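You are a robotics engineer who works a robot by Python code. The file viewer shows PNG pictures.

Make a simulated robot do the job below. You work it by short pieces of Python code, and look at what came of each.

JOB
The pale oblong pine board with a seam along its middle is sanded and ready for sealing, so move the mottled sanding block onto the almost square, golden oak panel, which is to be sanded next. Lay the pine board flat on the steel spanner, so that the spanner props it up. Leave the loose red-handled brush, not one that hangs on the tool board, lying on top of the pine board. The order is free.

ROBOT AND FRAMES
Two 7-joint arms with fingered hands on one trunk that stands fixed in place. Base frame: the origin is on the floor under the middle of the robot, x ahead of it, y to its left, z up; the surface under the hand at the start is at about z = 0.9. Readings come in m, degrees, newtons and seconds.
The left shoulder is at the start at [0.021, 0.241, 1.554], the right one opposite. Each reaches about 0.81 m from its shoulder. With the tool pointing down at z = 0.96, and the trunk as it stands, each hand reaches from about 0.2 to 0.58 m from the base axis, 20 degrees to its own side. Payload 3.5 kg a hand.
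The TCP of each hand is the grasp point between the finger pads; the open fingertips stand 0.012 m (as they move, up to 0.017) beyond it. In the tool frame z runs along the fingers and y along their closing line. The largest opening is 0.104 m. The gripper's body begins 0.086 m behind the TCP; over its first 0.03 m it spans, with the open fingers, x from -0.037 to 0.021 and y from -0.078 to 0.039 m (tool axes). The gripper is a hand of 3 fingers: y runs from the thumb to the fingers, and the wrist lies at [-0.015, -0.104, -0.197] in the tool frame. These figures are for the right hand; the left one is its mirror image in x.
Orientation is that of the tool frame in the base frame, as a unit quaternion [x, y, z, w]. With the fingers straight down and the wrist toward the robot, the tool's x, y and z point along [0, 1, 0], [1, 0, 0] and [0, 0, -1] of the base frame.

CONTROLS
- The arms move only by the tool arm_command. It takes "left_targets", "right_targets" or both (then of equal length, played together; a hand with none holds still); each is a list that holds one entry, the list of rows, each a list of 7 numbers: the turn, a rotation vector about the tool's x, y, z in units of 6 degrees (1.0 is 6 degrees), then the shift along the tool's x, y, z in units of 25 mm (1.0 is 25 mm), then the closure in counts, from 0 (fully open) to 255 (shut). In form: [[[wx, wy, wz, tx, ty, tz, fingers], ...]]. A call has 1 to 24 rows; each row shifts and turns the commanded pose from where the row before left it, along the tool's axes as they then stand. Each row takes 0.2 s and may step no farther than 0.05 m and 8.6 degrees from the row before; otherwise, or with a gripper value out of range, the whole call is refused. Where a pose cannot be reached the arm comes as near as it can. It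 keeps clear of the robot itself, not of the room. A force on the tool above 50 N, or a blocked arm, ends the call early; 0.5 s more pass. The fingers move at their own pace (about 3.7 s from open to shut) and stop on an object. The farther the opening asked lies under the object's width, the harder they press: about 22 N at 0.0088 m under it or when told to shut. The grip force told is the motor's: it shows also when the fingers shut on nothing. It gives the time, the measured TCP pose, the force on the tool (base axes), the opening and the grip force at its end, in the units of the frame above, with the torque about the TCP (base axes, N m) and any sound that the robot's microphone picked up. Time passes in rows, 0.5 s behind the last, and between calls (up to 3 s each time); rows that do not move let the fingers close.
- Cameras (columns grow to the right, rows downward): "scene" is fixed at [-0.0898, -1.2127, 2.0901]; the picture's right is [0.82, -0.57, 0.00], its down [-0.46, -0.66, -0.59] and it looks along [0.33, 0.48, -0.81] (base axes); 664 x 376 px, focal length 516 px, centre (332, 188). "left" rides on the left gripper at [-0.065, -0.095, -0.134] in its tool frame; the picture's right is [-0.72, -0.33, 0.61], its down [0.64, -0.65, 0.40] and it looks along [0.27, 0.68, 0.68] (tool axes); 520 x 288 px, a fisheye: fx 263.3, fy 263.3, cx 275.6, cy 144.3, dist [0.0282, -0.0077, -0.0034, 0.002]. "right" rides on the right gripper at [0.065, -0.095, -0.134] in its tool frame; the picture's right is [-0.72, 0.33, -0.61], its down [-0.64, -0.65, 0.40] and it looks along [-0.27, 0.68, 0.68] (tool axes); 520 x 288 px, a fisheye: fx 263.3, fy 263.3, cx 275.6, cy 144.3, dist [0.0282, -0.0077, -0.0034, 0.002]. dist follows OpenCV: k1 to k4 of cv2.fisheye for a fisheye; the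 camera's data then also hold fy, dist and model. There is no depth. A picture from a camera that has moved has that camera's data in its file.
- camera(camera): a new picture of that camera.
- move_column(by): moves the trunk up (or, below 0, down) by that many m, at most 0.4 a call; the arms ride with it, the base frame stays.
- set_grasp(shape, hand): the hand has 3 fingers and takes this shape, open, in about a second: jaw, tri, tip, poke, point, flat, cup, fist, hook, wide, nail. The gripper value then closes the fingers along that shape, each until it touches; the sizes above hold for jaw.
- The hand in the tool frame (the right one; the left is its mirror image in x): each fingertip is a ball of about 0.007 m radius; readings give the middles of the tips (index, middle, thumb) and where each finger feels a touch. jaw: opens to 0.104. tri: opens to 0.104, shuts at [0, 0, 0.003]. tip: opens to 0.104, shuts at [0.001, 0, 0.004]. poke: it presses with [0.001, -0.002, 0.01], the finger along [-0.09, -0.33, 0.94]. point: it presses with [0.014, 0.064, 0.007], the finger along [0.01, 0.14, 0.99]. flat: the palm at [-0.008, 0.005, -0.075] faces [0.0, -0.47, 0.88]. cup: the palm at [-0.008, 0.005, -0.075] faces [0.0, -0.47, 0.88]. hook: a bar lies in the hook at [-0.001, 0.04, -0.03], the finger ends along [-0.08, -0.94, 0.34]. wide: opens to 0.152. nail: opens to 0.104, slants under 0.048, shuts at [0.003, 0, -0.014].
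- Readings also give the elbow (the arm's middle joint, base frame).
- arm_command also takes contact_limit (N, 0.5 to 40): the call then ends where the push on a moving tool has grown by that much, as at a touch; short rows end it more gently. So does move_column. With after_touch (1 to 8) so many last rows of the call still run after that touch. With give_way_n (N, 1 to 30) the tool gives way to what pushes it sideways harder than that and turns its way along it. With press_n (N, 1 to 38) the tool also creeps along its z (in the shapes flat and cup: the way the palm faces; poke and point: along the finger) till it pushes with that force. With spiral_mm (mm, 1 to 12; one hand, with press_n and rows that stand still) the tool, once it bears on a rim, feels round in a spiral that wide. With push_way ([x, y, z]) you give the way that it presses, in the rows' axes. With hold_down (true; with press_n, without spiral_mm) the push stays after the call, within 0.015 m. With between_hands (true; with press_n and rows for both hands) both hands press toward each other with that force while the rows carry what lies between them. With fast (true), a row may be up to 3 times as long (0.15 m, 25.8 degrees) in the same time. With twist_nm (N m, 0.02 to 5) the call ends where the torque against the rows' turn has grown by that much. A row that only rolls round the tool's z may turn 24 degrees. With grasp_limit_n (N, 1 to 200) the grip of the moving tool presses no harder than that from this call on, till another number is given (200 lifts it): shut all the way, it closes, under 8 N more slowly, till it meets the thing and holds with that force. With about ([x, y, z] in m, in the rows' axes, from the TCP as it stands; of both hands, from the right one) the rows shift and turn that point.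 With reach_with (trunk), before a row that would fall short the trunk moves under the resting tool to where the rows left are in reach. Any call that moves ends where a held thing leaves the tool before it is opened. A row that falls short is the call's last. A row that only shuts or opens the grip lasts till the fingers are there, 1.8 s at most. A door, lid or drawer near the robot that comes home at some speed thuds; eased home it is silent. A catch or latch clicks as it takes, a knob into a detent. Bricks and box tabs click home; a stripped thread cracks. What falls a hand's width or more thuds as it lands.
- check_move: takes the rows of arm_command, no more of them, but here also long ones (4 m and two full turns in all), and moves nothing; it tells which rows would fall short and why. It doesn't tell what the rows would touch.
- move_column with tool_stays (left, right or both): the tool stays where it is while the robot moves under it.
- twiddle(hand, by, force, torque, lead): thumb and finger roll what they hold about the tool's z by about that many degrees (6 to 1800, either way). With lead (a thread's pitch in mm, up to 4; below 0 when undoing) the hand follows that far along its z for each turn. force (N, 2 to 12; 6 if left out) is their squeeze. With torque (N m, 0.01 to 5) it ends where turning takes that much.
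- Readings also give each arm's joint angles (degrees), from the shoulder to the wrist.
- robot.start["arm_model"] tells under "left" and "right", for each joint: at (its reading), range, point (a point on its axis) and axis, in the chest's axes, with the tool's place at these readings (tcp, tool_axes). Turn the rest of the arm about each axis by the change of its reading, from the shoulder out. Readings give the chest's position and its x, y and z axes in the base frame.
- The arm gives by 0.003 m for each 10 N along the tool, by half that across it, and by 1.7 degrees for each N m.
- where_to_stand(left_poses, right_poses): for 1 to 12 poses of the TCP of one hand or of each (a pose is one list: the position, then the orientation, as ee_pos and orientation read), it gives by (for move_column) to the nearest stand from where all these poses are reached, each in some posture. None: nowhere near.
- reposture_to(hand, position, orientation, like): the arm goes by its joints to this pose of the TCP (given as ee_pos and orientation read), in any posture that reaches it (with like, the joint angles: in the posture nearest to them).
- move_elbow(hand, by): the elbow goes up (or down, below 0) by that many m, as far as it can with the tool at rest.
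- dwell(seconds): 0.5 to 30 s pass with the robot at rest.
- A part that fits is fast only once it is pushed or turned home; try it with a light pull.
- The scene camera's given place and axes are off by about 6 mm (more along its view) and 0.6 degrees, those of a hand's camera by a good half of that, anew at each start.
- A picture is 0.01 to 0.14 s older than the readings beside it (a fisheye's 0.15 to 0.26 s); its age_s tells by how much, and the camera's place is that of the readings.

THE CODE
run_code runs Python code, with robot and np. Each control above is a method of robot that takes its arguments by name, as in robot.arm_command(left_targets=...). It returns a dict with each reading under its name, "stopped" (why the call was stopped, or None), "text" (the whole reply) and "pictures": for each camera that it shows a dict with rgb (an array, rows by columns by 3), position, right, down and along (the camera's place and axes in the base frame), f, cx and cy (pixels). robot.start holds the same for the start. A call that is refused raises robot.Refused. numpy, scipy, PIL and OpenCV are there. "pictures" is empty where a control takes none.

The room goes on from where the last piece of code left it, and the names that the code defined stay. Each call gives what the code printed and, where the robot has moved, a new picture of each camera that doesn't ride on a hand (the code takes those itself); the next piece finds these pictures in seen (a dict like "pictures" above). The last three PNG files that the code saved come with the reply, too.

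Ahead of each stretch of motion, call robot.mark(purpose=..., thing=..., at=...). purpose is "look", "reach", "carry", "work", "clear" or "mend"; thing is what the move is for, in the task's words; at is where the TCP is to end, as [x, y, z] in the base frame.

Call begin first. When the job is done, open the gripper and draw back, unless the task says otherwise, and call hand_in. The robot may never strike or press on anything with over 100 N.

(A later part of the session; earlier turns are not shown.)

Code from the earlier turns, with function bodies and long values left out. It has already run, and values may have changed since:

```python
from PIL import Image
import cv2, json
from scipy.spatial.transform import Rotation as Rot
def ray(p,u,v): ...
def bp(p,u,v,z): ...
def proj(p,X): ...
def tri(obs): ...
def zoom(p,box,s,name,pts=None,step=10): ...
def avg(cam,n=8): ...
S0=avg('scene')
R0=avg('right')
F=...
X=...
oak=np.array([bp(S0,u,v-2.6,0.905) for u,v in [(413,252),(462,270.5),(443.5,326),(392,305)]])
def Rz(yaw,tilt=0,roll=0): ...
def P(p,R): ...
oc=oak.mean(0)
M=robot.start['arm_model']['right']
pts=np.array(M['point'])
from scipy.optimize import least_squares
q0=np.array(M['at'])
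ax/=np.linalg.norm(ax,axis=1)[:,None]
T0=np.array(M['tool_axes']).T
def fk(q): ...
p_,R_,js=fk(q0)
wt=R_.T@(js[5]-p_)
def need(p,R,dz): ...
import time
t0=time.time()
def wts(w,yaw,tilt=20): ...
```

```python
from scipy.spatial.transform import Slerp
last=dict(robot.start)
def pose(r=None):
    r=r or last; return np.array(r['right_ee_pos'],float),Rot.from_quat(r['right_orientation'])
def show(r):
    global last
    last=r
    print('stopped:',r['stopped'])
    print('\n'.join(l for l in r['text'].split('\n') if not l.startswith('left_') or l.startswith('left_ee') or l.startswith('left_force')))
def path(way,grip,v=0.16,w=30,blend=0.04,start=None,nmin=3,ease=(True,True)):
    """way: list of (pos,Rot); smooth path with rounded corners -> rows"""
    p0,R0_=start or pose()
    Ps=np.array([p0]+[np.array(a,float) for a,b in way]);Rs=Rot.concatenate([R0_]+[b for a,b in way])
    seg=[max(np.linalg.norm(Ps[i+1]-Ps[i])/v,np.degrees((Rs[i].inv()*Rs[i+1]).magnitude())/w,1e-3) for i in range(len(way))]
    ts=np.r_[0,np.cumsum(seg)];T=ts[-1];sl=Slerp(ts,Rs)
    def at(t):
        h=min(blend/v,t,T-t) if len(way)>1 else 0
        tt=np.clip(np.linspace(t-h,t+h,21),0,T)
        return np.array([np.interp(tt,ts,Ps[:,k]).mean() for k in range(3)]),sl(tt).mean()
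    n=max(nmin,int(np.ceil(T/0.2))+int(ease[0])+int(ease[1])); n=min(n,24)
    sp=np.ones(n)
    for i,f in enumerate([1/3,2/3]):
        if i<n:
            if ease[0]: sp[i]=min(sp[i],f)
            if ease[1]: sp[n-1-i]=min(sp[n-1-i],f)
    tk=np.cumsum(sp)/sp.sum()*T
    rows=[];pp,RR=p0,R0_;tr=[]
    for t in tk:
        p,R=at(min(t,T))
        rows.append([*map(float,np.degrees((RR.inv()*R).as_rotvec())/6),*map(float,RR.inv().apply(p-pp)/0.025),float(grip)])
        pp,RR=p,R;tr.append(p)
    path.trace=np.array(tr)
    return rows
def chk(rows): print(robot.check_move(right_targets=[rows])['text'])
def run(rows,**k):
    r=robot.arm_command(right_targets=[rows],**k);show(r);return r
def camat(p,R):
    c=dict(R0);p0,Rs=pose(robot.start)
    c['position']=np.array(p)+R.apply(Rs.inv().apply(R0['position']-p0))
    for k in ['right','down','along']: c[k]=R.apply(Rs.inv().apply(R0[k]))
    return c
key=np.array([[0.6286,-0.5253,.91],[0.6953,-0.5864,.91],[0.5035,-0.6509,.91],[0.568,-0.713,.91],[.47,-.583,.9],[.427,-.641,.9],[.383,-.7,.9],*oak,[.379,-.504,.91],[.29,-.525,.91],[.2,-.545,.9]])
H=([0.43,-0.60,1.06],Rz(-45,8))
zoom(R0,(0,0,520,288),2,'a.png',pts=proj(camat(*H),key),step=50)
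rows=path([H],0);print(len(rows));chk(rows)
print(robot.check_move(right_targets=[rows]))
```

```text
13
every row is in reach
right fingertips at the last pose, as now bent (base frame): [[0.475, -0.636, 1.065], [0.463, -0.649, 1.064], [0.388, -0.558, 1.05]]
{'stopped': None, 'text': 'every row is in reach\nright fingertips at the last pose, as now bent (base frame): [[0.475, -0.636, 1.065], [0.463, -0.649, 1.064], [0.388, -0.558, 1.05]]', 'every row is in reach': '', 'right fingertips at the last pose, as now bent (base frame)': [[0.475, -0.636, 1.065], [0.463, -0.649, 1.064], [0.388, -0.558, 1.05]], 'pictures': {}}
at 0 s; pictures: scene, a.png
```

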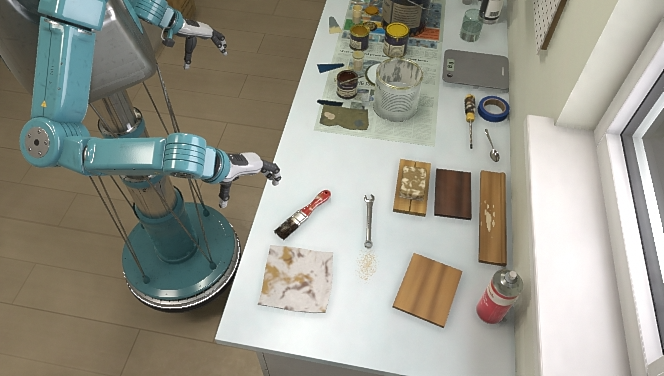

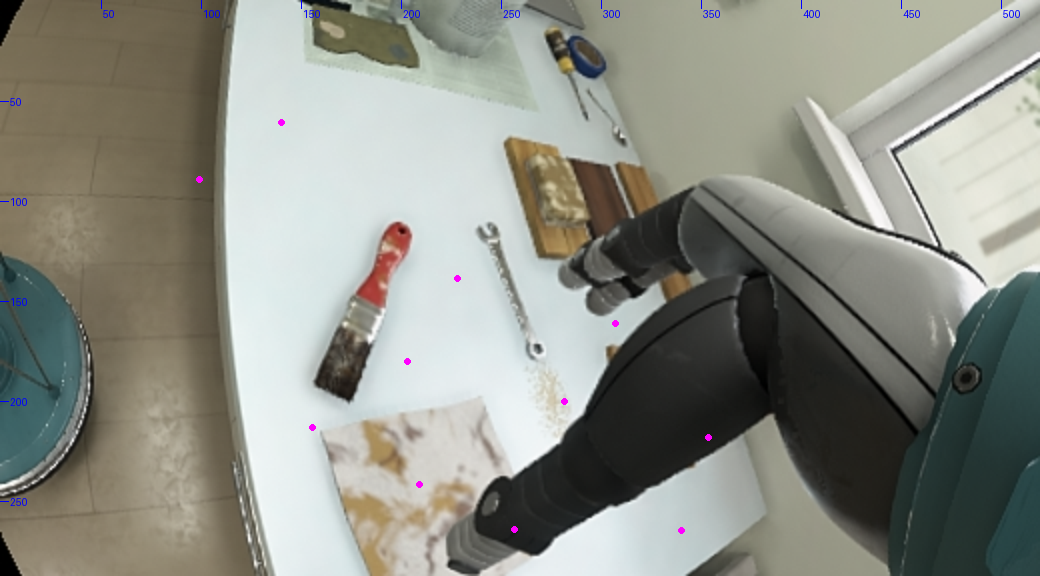

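```python
for H in [([0.39,-0.60,1.06],Rz(-36,6)),([0.37,-0.59,1.05],Rz(-33,6)),([0.35,-0.59,1.06],Rz(-30,6))]:
    print(np.round(proj(camat(*H),key)).tolist())
H=([0.37,-0.59,1.05],Rz(-33,6))
zoom(R0,(0,0,520,288),2,'a.png',pts=proj(camat(*H),key),step=50)
```

```text
[[130.0, 62.0], [170.0, 46.0], [211.0, 155.0], [242.0, 125.0], [162.0, 175.0], [208.0, 212.0], [252.0, 244.0], [286.0, 190.0], [318.0, 161.0], [360.0, 224.0], [339.0, 265.0], [95.0, 249.0], [127.0, 341.0], [165.0, 416.0]]
[[149.0, 52.0], [187.0, 39.0], [224.0, 143.0], [254.0, 117.0], [176.0, 158.0], [219.0, 197.0], [260.0, 231.0], [296.0, 183.0], [327.0, 158.0], [366.0, 222.0], [345.0, 260.0], [106.0, 223.0], [131.0, 318.0], [164.0, 401.0]]
[[157.0, 50.0], [194.0, 41.0], [225.0, 138.0], [255.0, 116.0], [178.0, 149.0], [216.0, 187.0], [255.0, 223.0], [293.0, 180.0], [325.0, 160.0], [363.0, 224.0], [339.0, 258.0], [108.0, 202.0], [124.0, 293.0], [149.0, 379.0]]
at 0 s; pictures: a.png
```

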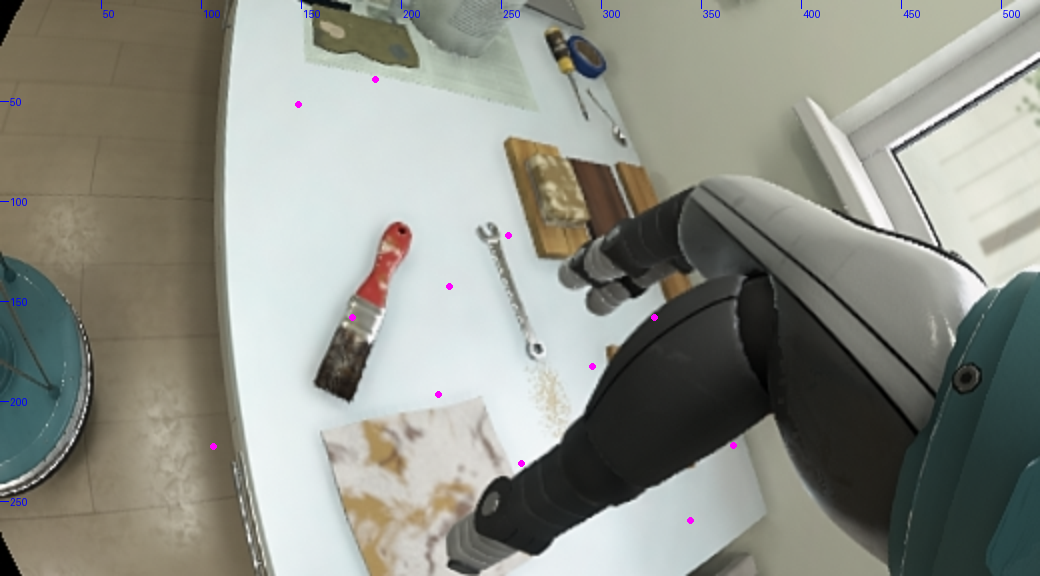

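```python
H=([0.385,-0.62,1.05],Rz(-38,6))
print(np.round(proj(camat(*H),key)).tolist())
robot.mark(purpose='reach',thing='sanding block',at=[0.603,-0.612,0.93])
r=run(path([H],0))
R1=avg('right');S1=avg('scene');st1=r
zoom(R1,(0,0,520,288),3,'a.png',pts=proj(R1,key),step=50)
```

```text
[[113.0, 51.0], [156.0, 34.0], [199.0, 145.0], [231.0, 113.0], [146.0, 166.0], [195.0, 204.0], [242.0, 237.0], [279.0, 181.0], [312.0, 150.0], [356.0, 215.0], [335.0, 258.0], [75.0, 245.0], [111.0, 343.0], [155.0, 421.0]]
stopped: None
t: 2.9
left_ee_pos: [0.283, -0.0301, 1.1073]
left_force: [0.4, 0.4, -0.1]
right_ee_pos: [0.386, -0.6203, 1.0486]
right_orientation: [0.898, 0.438, 0.022, 0.047]
right_force: [-0.2, -0.1, -0.1]
right_torque: [-0.01, -0.01, -0.02]
right_grip_width: 0.1037
right_finger_force: 0.1
right_shape: jaw
right_fingertips: [[0.0057, 0.0585, 0.0028], [-0.0105, 0.0588, 0.0042], [0.0006, -0.0594, 0.0019]]
right_joint angles: [7.7, 20.8, 38.3, 66.4, 15.5, -42.7, -6.5]
right_elbow: [0.0762, -0.3641, 1.2809]
right joints allow a turn about the tool's z of: [90.0, -50.0]
trunk travel left (down, up): [-0.648, 0.106]
chest position: [0.0002, 0.0003, 1.5541]
chest axes: [[1.0, 0.0, -0.0024], [0.0, 1.0, 0.0], [0.0024, 0.0, 1.0]]
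at 3 s; pictures: scene, a.png
```

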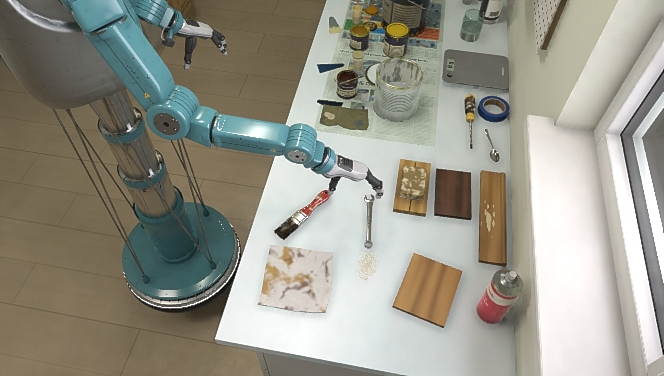

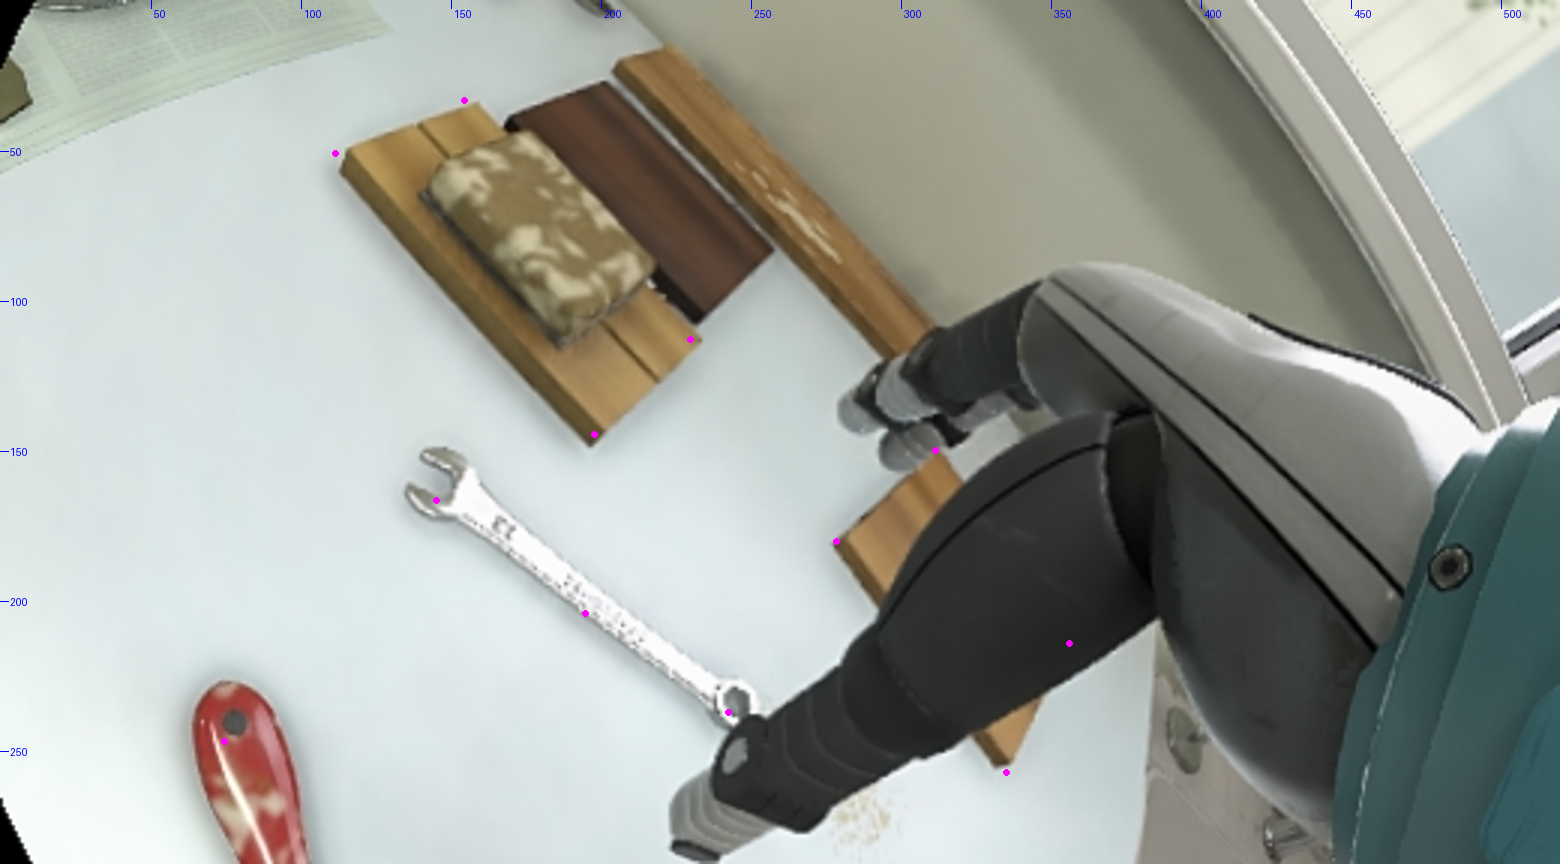

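```python
zoom(R1,(105,20,265,155),9,'a.png')
zoom(R1,(125,140,295,250),9,'b.png')
zoom(R1,(55,215,115,288),10,'c.png')
```

```text
at 3 s; pictures: a.png, b.png, c.png
```

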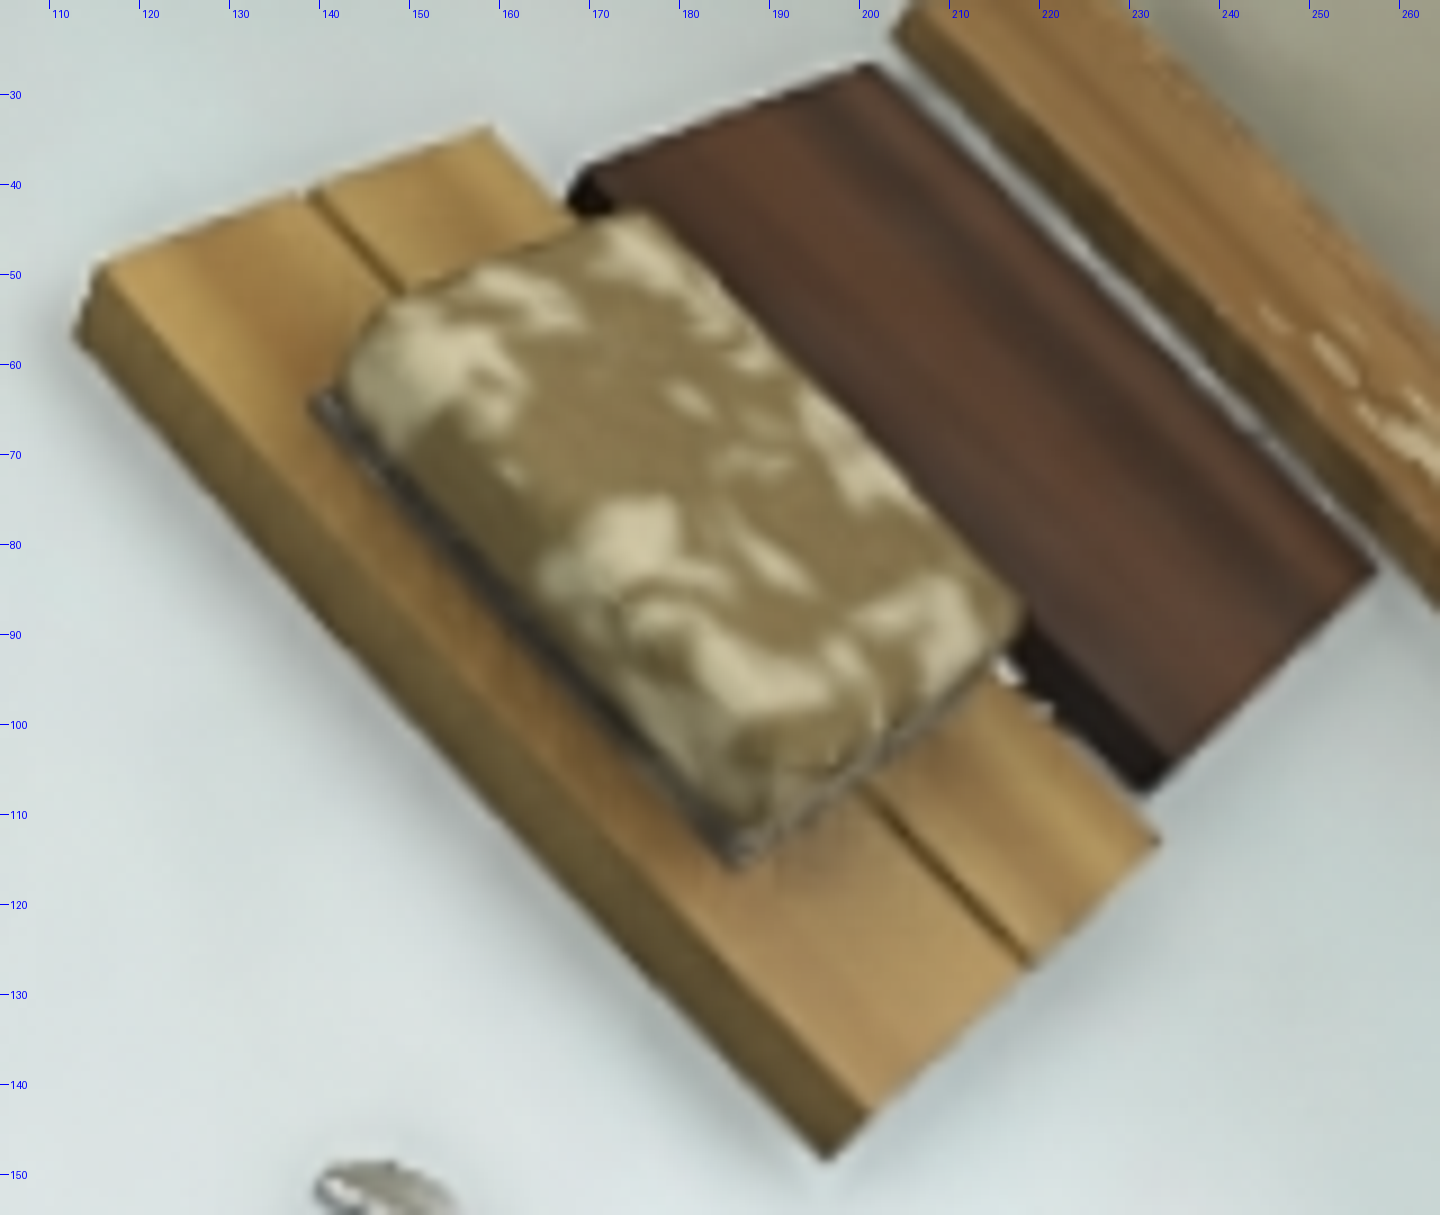

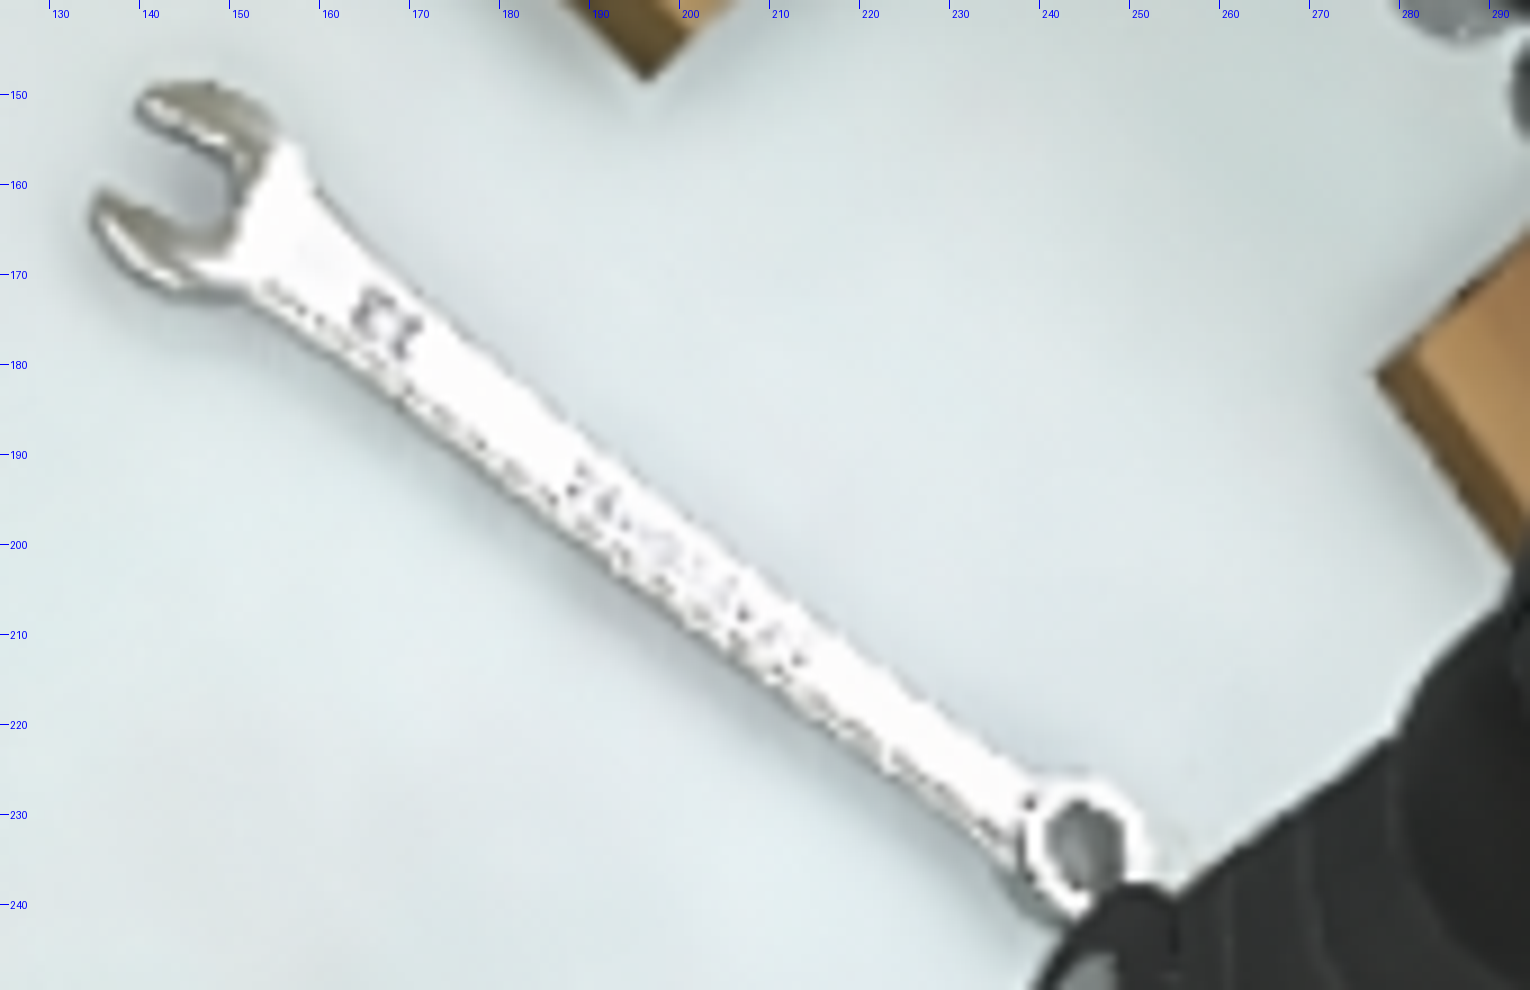

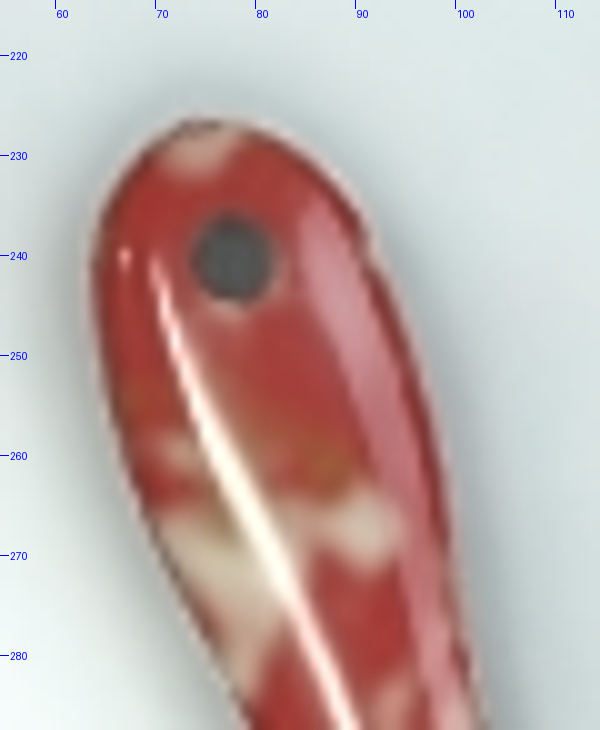

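```python
V={'S':S0,'R0':R0,'R1':R1}
def zp(box,s,x,y): return (box[0]+x/s-.5,box[1]+y/s-.5)
A=lambda x,y: zp((105,20),9,x,y)
B=lambda x,y: zp((125,140),9,x,y)
O={k:{'S':a,'R0':b} for k,(a,b) in F.items()}
O['hole']['R1']=(77.8,240.4)
O['ring']['R1']=B(1085,845)
O['jaw']['R1']=B(245,203)
O['bFL']['R1']=A(98,264);O['bFR']['R1']=A(490,125);O['bNLtop']['R1']=A(872,1113);O['bNLbot']['R1']=A(827,1164);O['darkFR']['R1']=A(872,61)
O['bFLbot']={'R0':(251.3,70.8),'R1':A(72,337)}
O['bNR']={'S':(425.3,213.0),'R1':A(1161,840)}
O['seamF']={'S':(415.0,160.6),'R1':A(308,190),'R0':(266.7,70.4)}
O['seamN']={'S':(409.0,210.6),'R1':A(1033,968)}
O['darkFL']={'S':(435.7,167.8),'R1':A(587,167)}
O['darkNL']={'S':(433.7,212.8),'R1':A(1178,763)}
O['darkNLbot']={'S':(433.5,215.0),'R1':A(1143,798)}
O['darkNR']={'S':(471.2,217.3),'R1':A(1380,570)}
O['oakFL']={'S':(413,252),'R1':B(1415,352)}
O['spot']={'S':(415.2,176.4),'R1':A(688,398)}
O['spot2']={'S':(410.0,184.2),'R1':A(772,562)}
O['blkNLbot']={'S':(398.3,196.6),'R1':A(735,873),'R0':(271.5,112.5)}
O['blkFLbot']={'R1':A(306,408),'R0':(261.8,81.5)}
def cor(p,x):
    c=dict(p);Bm=np.stack([p['right'],p['down'],p['along']],1)
    Bn=Bm@Rot.from_rotvec(x[3:6]).as_matrix()
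    c['position']=np.array(p['position'])+Bm@x[:3];c['right'],c['down'],c['along']=Bn.T;return c
def tips(r):
    p,R=pose(r);return p+R.apply(r['right_fingertips'])
fixed=[('S',tips(robot.start)[1],(274.4,182.0),0.7),('S',tips(robot.start)[2],(222.9,204.0),0.7)]
zc=[]
def bundle(pr=True):
    global XS,XH,X
    ks=list(O);x0=np.r_[np.zeros(12),np.concatenate([tri([(V[v],*uv) for v,uv in O[k].items()])[0] for k in ks])]
    def f(x):
        C={v:cor(V[v],x[:6] if v[0]=='S' else x[6:12]) for v in V}
        e=[x[:3]/0.006,x[3:6]/np.radians(.6),x[6:9]/0.003,x[9:12]/np.radians(.35)]
        for i,k in enumerate(ks):
            for v,uv in O[k].items(): e.append((proj(C[v],x[12+3*i:15+3*i])[0]-uv)/0.4)
        for v,Xf,uv,s in fixed: e.append((proj(C[v],Xf)[0]-uv)/s)
        for k,z,s in zc: e.append([(x[14+3*ks.index(k)]-z)/s])
        return np.concatenate(e)
    s=least_squares(f,x0,loss='soft_l1',x_scale=0.003);x=s.x;XS,XH=x[:6],x[6:12]
    sd=np.sqrt(np.diag(np.linalg.inv(s.jac.T@s.jac)))
    X={k:x[12+3*i:15+3*i] for i,k in enumerate(ks)}
    if pr:
        print('scene',XS[:3],np.degrees(XS[3:]),'hand',XH[:3],np.degrees(XH[3:]),'sd',sd[6:9],'rms',np.sqrt(np.mean(s.fun**2)))
        for i,k in enumerate(ks): print(k,X[k],sd[12+3*i:15+3*i],{v:np.round(proj(cc(V[v]),X[k])[0]-uv,1).tolist() for v,uv in O[k].items()})
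def cc(p): return cor(p,XH if p.get('model')=='fisheye' else XS)
bundle()
zoom(R1,(210,110,350,288),6,'a.png',pts=proj(cc(R1),tips(st1)))
zoom(S1,(320,150,400,210),12,'b.png',pts=proj(cc(S1),tips(st1)))
```

```text
scene [ 0.0009 -0.0012  0.0019] [0.1523 0.0325 0.2408] hand [ 0.0001  0.0025 -0.007 ] [-0.1805  0.496   0.3874] sd [0.0028 0.0025 0.0029] rms 0.663668652081615
hole [ 0.3802 -0.5049  0.9144] [0.0022 0.0023 0.0039] {'S': [0.2, 0.0], 'R0': [-0.7, -0.5], 'R1': [0.2, 0.0]}
ring [ 0.3805 -0.7008  0.9068] [0.0017 0.0021 0.0038] {'S': [0.2, -0.8], 'R0': [-0.8, 0.5], 'R1': [0.1, -0.1]}
jaw [ 0.4692 -0.5883  0.9068] [0.0028 0.0022 0.0039] {'S': [0.7, 0.0], 'R0': [1.2, -0.6], 'R1': [-0.2, 0.5]}
bFL [ 0.6264 -0.5297  0.9172] [0.0035 0.0026 0.0044] {'S': [-0.0, -0.0], 'R0': [-0.2, -0.0], 'R1': [0.1, -0.0]}
bFR [ 0.6887 -0.5934  0.9177] [0.0035 0.0028 0.0043] {'S': [-0.0, -0.1], 'R0': [0.8, 0.3], 'R1': [-0.2, 0.0]}
bNLtop [ 0.4998 -0.6546  0.9146] [0.0023 0.0022 0.0036] {'S': [-0.0, -0.1], 'R0': [0.1, 0.2], 'R1': [-0.0, -0.0]}
bNLbot [ 0.4997 -0.6548  0.8998] [0.0024 0.0022 0.0037] {'S': [-0.2, -0.0], 'R0': [-0.2, 0.6], 'R1': [0.1, -0.3]}
clothFR [ 0.2893 -0.6683  0.9075] [0.0021 0.0018 0.0037] {'S': [0.0, -0.1], 'R0': [-0.0, 0.1]}
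bristleR [ 0.2022 -0.564   0.908 ] [0.0021 0.0022 0.0042] {'S': [-0.1, 0.2], 'R0': [0.1, -0.1]}
bristleL [ 0.1942 -0.5291  0.9156] [0.0022 0.0024 0.0044] {'S': [-0.1, 0.2], 'R0': [0.1, -0.1]}
darkFR [ 0.7648 -0.6826  0.9117] [0.0036 0.0031 0.0044] {'S': [-0.1, 0.1], 'R0': [0.2, 0.2], 'R1': [-0.1, -0.2]}
bFLbot [ 0.6209 -0.529   0.9064] [0.0082 0.0027 0.0082] {'R0': [0.1, 0.0], 'R1': [-0.0, 0.0]}
bNR [ 0.5621 -0.7184  0.9156] [0.0024 0.0024 0.0037] {'S': [0.0, -0.0], 'R1': [0.0, 0.0]}
seamF [ 0.6577 -0.5618  0.9168] [0.0035 0.0027 0.0043] {'S': [-0.0, -0.1], 'R1': [-0.2, -0.0], 'R0': [0.3, 0.4]}
seamN [ 0.5303 -0.6871  0.9155] [0.0024 0.0023 0.0037] {'S': [-0.1, 0.1], 'R1': [0.0, -0.1]}
darkFL [ 0.6918 -0.6152  0.9133] [0.0034 0.0028 0.0043] {'S': [0.0, -0.1], 'R1': [0.0, 0.0]}
darkNL [ 0.5839 -0.7292  0.9118] [0.0025 0.0025 0.0038] {'S': [0.1, -0.2], 'R1': [0.0, 0.1]}
darkNLbot [ 0.5848 -0.7297  0.8998] [0.0025 0.0025 0.0038] {'S': [0.0, -0.0], 'R1': [0.0, 0.0]}
darkNR [ 0.657  -0.7986  0.9101] [0.0027 0.0029 0.004 ] {'S': [-0.1, 0.3], 'R1': [-0.0, -0.2]}
oakFL [ 0.458  -0.7903  0.9109] [0.0019 0.0022 0.0036] {'S': [-0.2, 0.1], 'R1': [0.0, -0.1]}
spot [ 0.6055 -0.6198  0.9414] [0.0029 0.0026 0.0039] {'S': [0.0, -0.0], 'R1': [0.0, 0.0]}
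spot2 [ 0.5757 -0.6325  0.9412] [0.0028 0.0025 0.0038] {'S': [-0.0, 0.1], 'R1': [-0.0, -0.0]}
blkNLbot [ 0.5356 -0.635   0.917 ] [0.0026 0.0023 0.0038] {'S': [0.1, 0.1], 'R1': [-0.0, 0.2], 'R0': [0.1, -0.4]}
blkFLbot [ 0.6244 -0.5703  0.9007] [0.007  0.003  0.0071] {'R1': [0.1, -0.0], 'R0': [-0.1, -0.0]}
at 3 s; pictures: a.png, b.png
```

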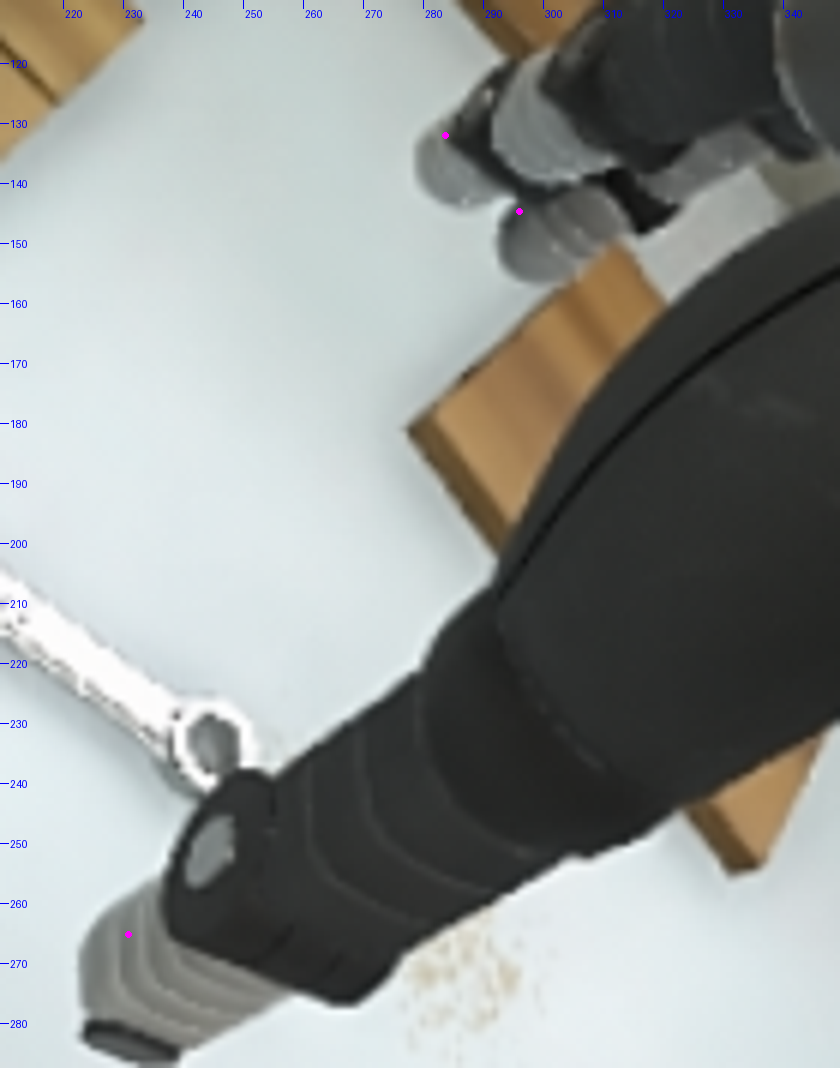

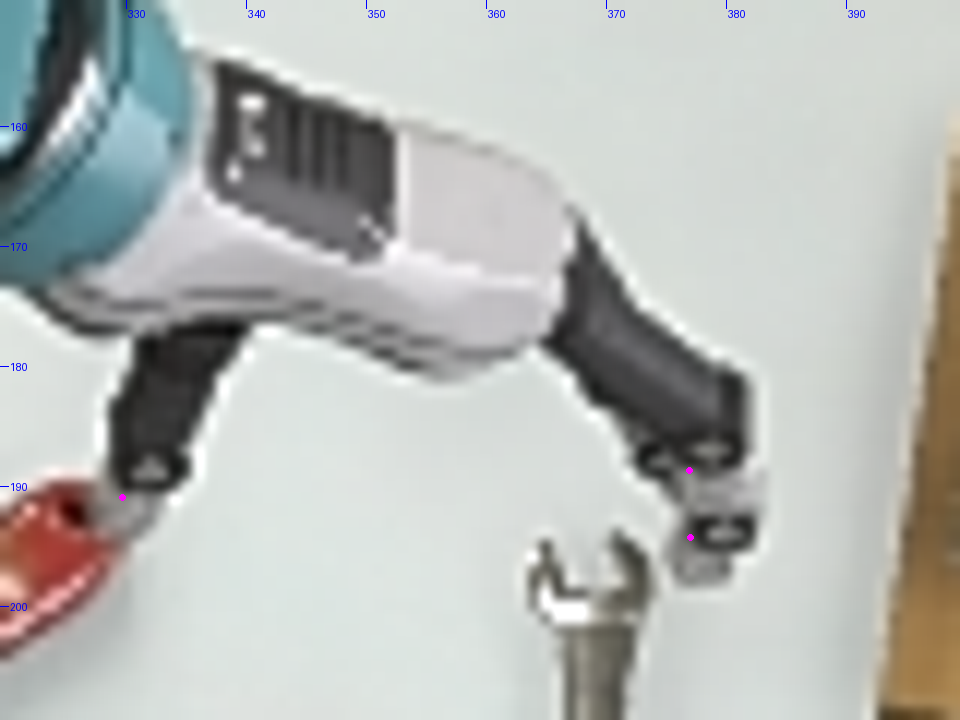

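```python
t1=tips(st1)
fixed+= [('R1',t1[0],(286.8,136.2),1.0),('R1',t1[1],(300.5,148.7),1.0),('R1',t1[2],(234.5,270.5),1.8),('S',t1[1],(378.0,195.4),0.7),('S',t1[2],(330.0,191.6),0.7)]
O.pop('blkFLbot');O.pop('bFLbot')
bundle()
r=robot.move_column(by=-0.4,tool_stays='right');show(r)
```

```text
scene [-0.0004 -0.0009  0.0023] [ 0.2415  0.0904 -0.0716] hand [-0.0034 -0.0006 -0.009 ] [-0.174  0.717  0.205] sd [0.0009 0.0008 0.0016] rms 0.7412590787943554
hole [ 0.3829 -0.5019  0.9123] [0.0013 0.0012 0.0024] {'S': [0.3, -0.1], 'R0': [-0.6, -0.3], 'R1': [0.2, 0.1]}
ring [ 0.3831 -0.6989  0.9065] [0.0009 0.0016 0.0022] {'S': [0.3, -0.8], 'R0': [-0.6, 0.5], 'R1': [0.1, -0.0]}
jaw [ 0.4723 -0.5857  0.9058] [0.002  0.0013 0.0026] {'S': [0.9, 0.0], 'R0': [1.4, -0.6], 'R1': [-0.2, 0.5]}
bFL [ 0.6286 -0.5265  0.9174] [0.0026 0.0016 0.0028] {'S': [-0.0, 0.0], 'R0': [-0.1, 0.0], 'R1': [0.1, -0.0]}
bFR [ 0.691  -0.5902  0.9181] [0.0026 0.0017 0.0027] {'S': [-0.1, -0.0], 'R0': [0.8, 0.3], 'R1': [-0.2, -0.1]}
bNLtop [ 0.5026 -0.652   0.9145] [0.0013 0.0013 0.002 ] {'S': [0.1, -0.2], 'R0': [0.2, 0.1], 'R1': [-0.1, 0.1]}
bNLbot [ 0.5024 -0.6523  0.8997] [0.0014 0.0014 0.0021] {'S': [-0.2, -0.1], 'R0': [-0.1, 0.6], 'R1': [0.0, -0.2]}
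clothFR [ 0.2917 -0.6663  0.9057] [0.0014 0.0012 0.0022] {'S': [0.0, -0.0], 'R0': [-0.0, 0.0]}
bristleR [ 0.2044 -0.5614  0.9043] [0.0016 0.0013 0.0029] {'S': [-0.2, 0.2], 'R0': [0.1, -0.2]}
bristleL [ 0.1964 -0.5261  0.9114] [0.0016 0.0013 0.0031] {'S': [-0.2, 0.2], 'R0': [0.1, -0.1]}
darkFR [ 0.7675 -0.6794  0.9125] [0.0026 0.002  0.0027] {'S': [-0.1, 0.3], 'R0': [0.1, 0.2], 'R1': [-0.1, -0.4]}
bNR [ 0.5649 -0.7158  0.9161] [0.0014 0.0016 0.002 ] {'S': [0.1, -0.1], 'R1': [0.0, 0.1]}
seamF [ 0.66   -0.5587  0.917 ] [0.0026 0.0016 0.0027] {'S': [-0.1, -0.0], 'R1': [-0.2, -0.1], 'R0': [0.3, 0.4]}
seamN [ 0.5331 -0.6845  0.9157] [0.0014 0.0015 0.002 ] {'S': [-0.0, 0.0], 'R1': [0.0, -0.0]}
darkFL [ 0.6942 -0.612   0.9137] [0.0024 0.0017 0.0026] {'S': [-0.0, 0.0], 'R1': [-0.0, -0.0]}
darkNL [ 0.5868 -0.7265  0.9124] [0.0016 0.0017 0.0021] {'S': [0.1, -0.2], 'R1': [0.0, 0.1]}
darkNLbot [ 0.5876 -0.7271  0.9003] [0.0015 0.0017 0.0021] {'S': [0.0, -0.0], 'R1': [0.0, 0.0]}
darkNR [ 0.6599 -0.7959  0.9111] [0.0018 0.002  0.0022] {'S': [-0.1, 0.4], 'R1': [-0.0, -0.3]}
oakFL [ 0.4608 -0.7883  0.9115] [0.001  0.0016 0.0017] {'S': [-0.1, 0.1], 'R1': [0.0, -0.1]}
spot [ 0.6081 -0.6167  0.9416] [0.002  0.0015 0.0022] {'S': [0.0, -0.1], 'R1': [0.0, 0.0]}
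spot2 [ 0.5784 -0.6295  0.9415] [0.0018 0.0015 0.0021] {'S': [0.0, -0.0], 'R1': [0.0, 0.0]}
blkNLbot [ 0.5384 -0.6322  0.917 ] [0.0016 0.0014 0.0021] {'S': [0.1, 0.0], 'R1': [-0.1, 0.2], 'R0': [0.2, -0.4]}
stopped: None
t: 9.4
left_ee_pos: [0.2655, -0.0308, 0.6685]
left_force: [-0.5, -0.1, 0.3]
right_ee_pos: [0.3843, -0.6205, 1.0514]
right_orientation: [0.897, 0.438, 0.022, 0.048]
right_force: [0.3, 0.9, -0.1]
right_torque: [-0.02, 0.02, -0.01]
right_grip_width: 0.1037
right_finger_force: 0.0
right_shape: jaw
right_fingertips: [[0.0057, 0.0585, 0.0028], [-0.0105, 0.0588, 0.0042], [0.0006, -0.0594, 0.0019]]
right_joint angles: [31.0, 49.4, 44.6, 110.1, 29.0, -113.8, 5.5]
right_elbow: [0.1621, -0.4832, 0.9896]
trunk travel left (down, up): [-0.248, 0.506]
chest position: [0.0621, -0.0006, 1.1545]
chest axes: [[0.985, 0.0, -0.1725], [0.0, 1.0, 0.0], [0.1725, 0.0, 0.985]]
the left hand was carried 0.017 m aside
at 9 s; pictures: scene
```

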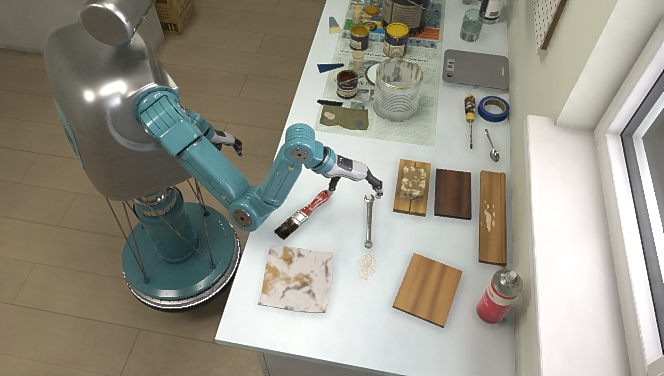

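```python
def ortho(p,c,yaw,z,half=(0.11,0.08),res=0.0002,pts=None,raw=False):
    """top view; image right = tool x (yaw+90), image down = tool y (yaw); grid in mm from c"""
    a=np.radians(yaw);ey=np.array([np.cos(a),np.sin(a),0]);ex=np.array([-np.sin(a),np.cos(a),0])
    us=np.arange(-half[0],half[0],res);vs=np.arange(-half[1],half[1],res)
    U,W=np.meshgrid(us,vs);Xw=np.array([c[0],c[1],z])+U.reshape(-1,1)*ex+W.reshape(-1,1)*ey
    uv=proj(cc(p),Xw).reshape(len(vs),len(us),2).astype(np.float32)
    im=cv2.remap(p['rgb'],uv[...,0],uv[...,1],cv2.INTER_CUBIC)
    if raw: return im
    from PIL import ImageDraw
    im=Image.fromarray(im);d=ImageDraw.Draw(im)
    for u in range(-int(half[0]*100)*10,int(half[0]*1000),10):
        x=(u/1000+half[0])/res;d.text((x-6,0),str(u),fill='blue')
        for v in range(-int(half[1]*100)*10,int(half[1]*1000),10):
            y=(v/1000+half[1])/res;d.ellipse([x-1,y-1,x+1,y+1],fill='red' if u==0 or v==0 else 'blue')
    for v in range(-int(half[1]*100)*10,int(half[1]*1000),10): d.text((0,(v/1000+half[1])/res-5),str(v),fill='blue')
    return im
nl=bp(cc(R1),*A(735,873),0.916);fl=bp(cc(R1),*A(306,408),0.9168);nr=bp(cc(S0),422.5,200.7,0.916)
print(nl,fl,nr,np.linalg.norm(fl-nl),np.linalg.norm(nr-nl),np.degrees(np.arctan2(*(fl-nl)[1::-1])),(fl+nr)/2)
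bc=np.mean([X[k] for k in ['bFL','bFR','bNLtop','bNR']],0);print('board',bc,np.degrees(np.arctan2(*(X['seamF']-X['seamN'])[1::-1])))
oak=np.array([bp(cc(S0),u,v,0.911) for u,v in [(413,252),(462,270.5),(443.5,326),(392,305)]]);oc=oak.mean(0);print(oak,oc)
blk=(fl+nr)/2
ortho(R1,blk,-45,0.94).save('a.png');ortho(S0,blk,-45,0.94).save('b.png')
sh=np.array(last['chest position'])+np.array(last['chest axes']).T@pts[1];print(sh)
dirv=(oc-sh)[:2];dirv/=np.linalg.norm(dirv)
for tilt,roll,yaw,short in [(8,0,-62,0.02),(8,0,-62,0.025),(8,15,-72,0.02),(8,-15,-72,0.02),(7,25,-80,0.015),(7,25,-90,0.01),(6,30,-85,0.012),(6,30,-75,0.018)]:
    R=Rz(yaw,tilt,roll);p=np.r_[oc[:2]-short*dirv,0.927]
    print(tilt,roll,yaw,short,np.linalg.norm(p+R.apply(wt)-sh), R.apply([[.006,.04,.003],[-.011,.04,.004],[0,-.04,.002]])[:,2])
```

```text
[ 0.5396 -0.6329  0.916 ] [ 0.61   -0.5628  0.9168] [ 0.585  -0.6803  0.916 ] 0.0993383545530957 0.06559861262589332 44.87218793732742 [ 0.5975 -0.6215  0.9164]
board [ 0.5968 -0.6211  0.9165] 44.7613476844354
[[ 0.4614 -0.788   0.911 ]
 [ 0.5293 -0.8996  0.911 ]
 [ 0.3923 -0.9825  0.911 ]
 [ 0.325  -0.8718  0.911 ]] [ 0.427  -0.8855  0.911 ]
[ 0.0818 -0.2411  1.1511]
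8 0 -62 0.02 0.581910520562719 [ 0.0026  0.0016 -0.0075]
8 0 -62 0.025 0.5769260771769199 [ 0.0026  0.0016 -0.0075]
8 15 -72 0.02 0.5761148222183925 [ 0.0042 -0.0011 -0.0075]
8 -15 -72 0.02 0.5937874483840585 [ 0.0012  0.0046 -0.0075]
7 25 -80 0.015 0.5735852169257386 [ 0.0047 -0.0033 -0.0067]
7 25 -90 0.01 0.5697458456984739 [ 0.0047 -0.0033 -0.0067]
6 30 -85 0.012 0.5712151057952188 [ 0.0046 -0.0047 -0.0059]
6 30 -75 0.018 0.5801336464678779 [ 0.0046 -0.0047 -0.0059]
at 9 s; pictures: a.png, b.png
```

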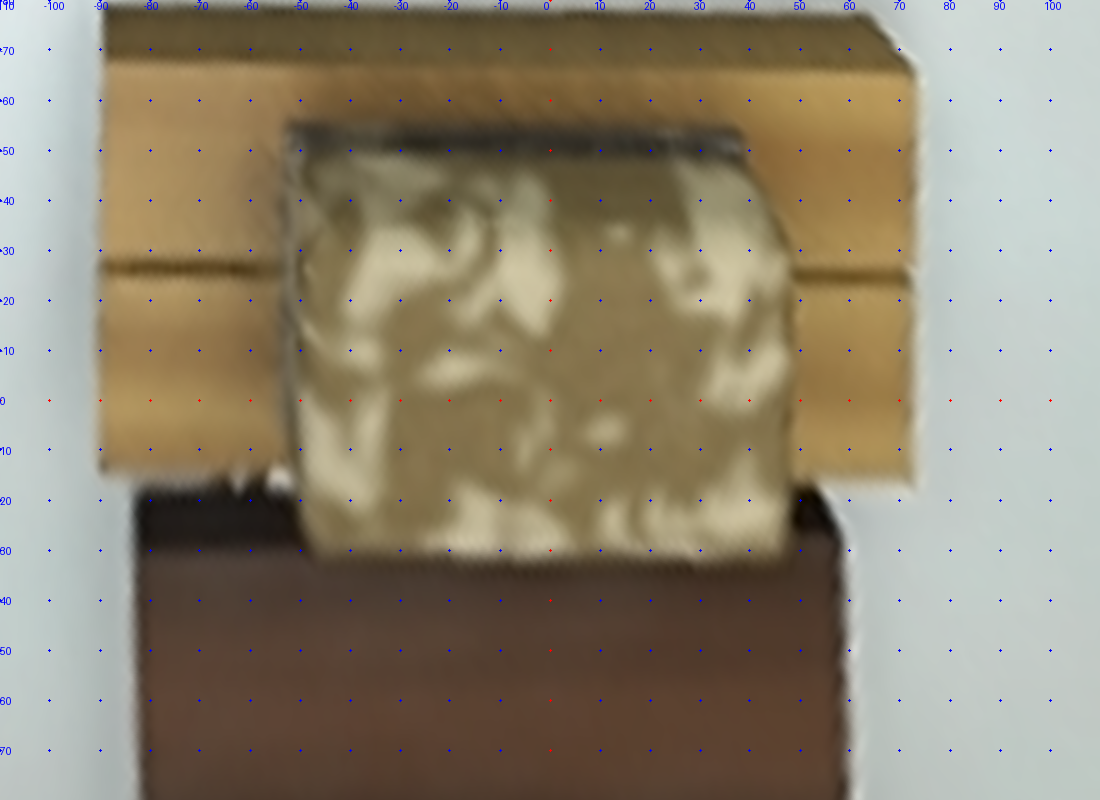

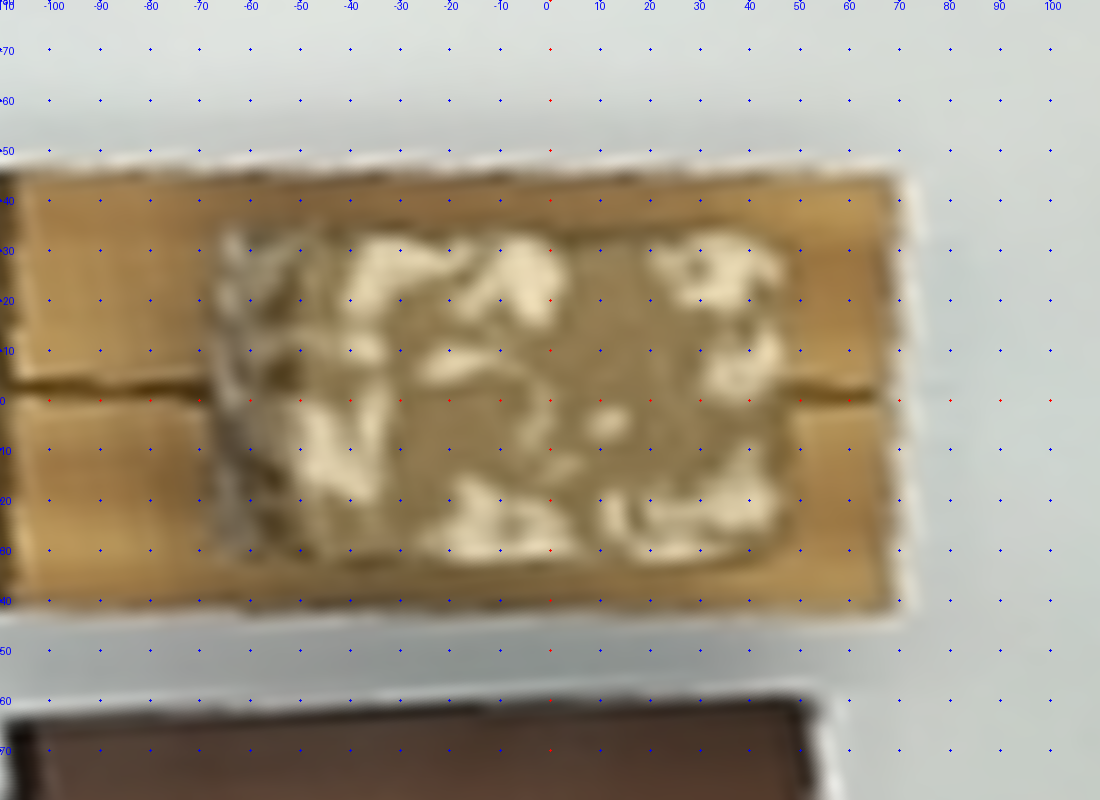

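```python
blk=np.array([0.5968,-0.6218,0.934])
robot.mark(purpose='reach',thing='sanding block',at=blk.tolist())
r=robot.move_elbow(hand='right',by=0.12);show(r)
if r['right_elbow'][2]>1.07:
    r=robot.move_column(by=-0.07);show(r)
    Rb=Rz(-45.2,7)
    rows=path([(blk+[0,0,0.04],Rb)],30);chk(rows)
```

```text
stopped: None
t: 11.6
left_ee_pos: [0.2655, -0.0307, 0.6683]
left_force: [0.2, 0.0, -0.2]
right_ee_pos: [0.3855, -0.6199, 1.0493]
right_orientation: [0.897, 0.438, 0.022, 0.047]
right_force: [0.0, 0.0, 0.1]
right_torque: [-0.01, 0.08, -0.03]
right_grip_width: 0.1037
right_finger_force: 0.0
right_shape: jaw
right_fingertips: [[0.0057, 0.0585, 0.0028], [-0.0105, 0.0588, 0.0042], [0.0006, -0.0594, 0.0019]]
right_joint angles: [-41.5, 71.7, 79.2, 110.0, 61.2, -83.7, 34.9]
right_elbow: [0.0318, -0.537, 1.1034]
trunk travel left (down, up): [-0.248, 0.506]
chest position: [0.0627, -0.001, 1.1535]
chest axes: [[0.9849, 0.0, -0.1732], [0.0, 1.0, -0.0001], [0.1732, 0.0001, 0.9849]]
stopped: None
t: 13.1
left_ee_pos: [0.2544, -0.03, 0.5869]
left_force: [-0.2, -0.1, -0.9]
right_ee_pos: [0.3834, -0.6208, 0.9797]
right_orientation: [0.898, 0.437, 0.022, 0.049]
right_force: [0.7, -0.4, 0.0]
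right_torque: [0.0, 0.04, -0.03]
right_grip_width: 0.1037
right_finger_force: 0.0
right_shape: jaw
right_fingertips: [[0.0057, 0.0585, 0.0028], [-0.0105, 0.0588, 0.0042], [0.0006, -0.0594, 0.0019]]
right_joint angles: [-1.0, 61.9, 61.3, 113.4, 51.2, -100.3, 22.9]
right_elbow: [0.0895, -0.5205, 0.9597]
the right forearm leant on something, up to 9 N
trunk travel left (down, up): [-0.178, 0.576]
chest position: [0.0883, 0.0002, 1.0837]
chest axes: [[0.9695, -0.0001, -0.245], [0.0, 1.0, -0.0003], [0.245, 0.0002, 0.9695]]
the left hand was carried 0.01 m aside
every row is in reach
right fingertips at the last pose, as now bent (base frame): [[0.644, -0.657, 0.977], [0.633, -0.67, 0.976], [0.558, -0.579, 0.964]]
at 13 s; pictures: scene
```

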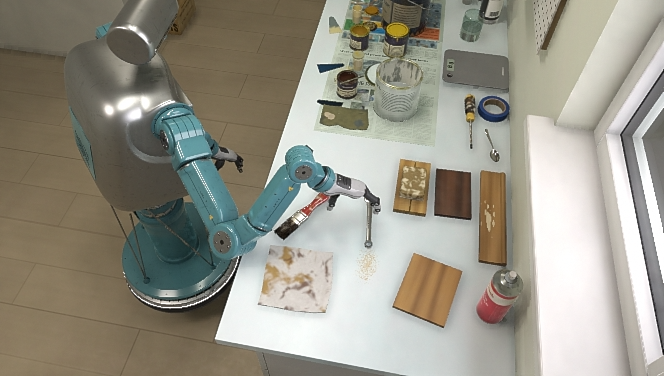

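```python
robot.mark(purpose='mend',thing='forearm off the bench edge',at=[0.385,-0.62,1.07])
r=robot.move_column(by=0.09);show(r)
```

```text
stopped: None
t: 14.8
left_ee_pos: [0.2548, -0.0302, 0.6766]
left_force: [0.0, -0.9, 0.2]
right_ee_pos: [0.386, -0.6192, 1.0677]
right_orientation: [0.897, 0.438, 0.023, 0.047]
right_force: [0.7, 0.0, 0.3]
right_torque: [0.02, 0.01, -0.02]
right_grip_width: 0.1037
right_finger_force: 0.1
right_shape: jaw
right_fingertips: [[0.0057, 0.0585, 0.0028], [-0.0105, 0.0588, 0.0042], [0.0006, -0.0594, 0.0019]]
right_joint angles: [13.6, 59.5, 45.9, 109.2, 42.5, -104.0, 18.9]
right_elbow: [0.106, -0.5108, 1.0388]
the right forearm leant on something, up to 5 N
trunk travel left (down, up): [-0.268, 0.486]
chest position: [0.0564, -0.0003, 1.1731]
chest axes: [[0.988, 0.0, -0.1547], [0.0, 1.0, 0.0], [0.1547, 0.0, 0.988]]
at 15 s; pictures: scene
```

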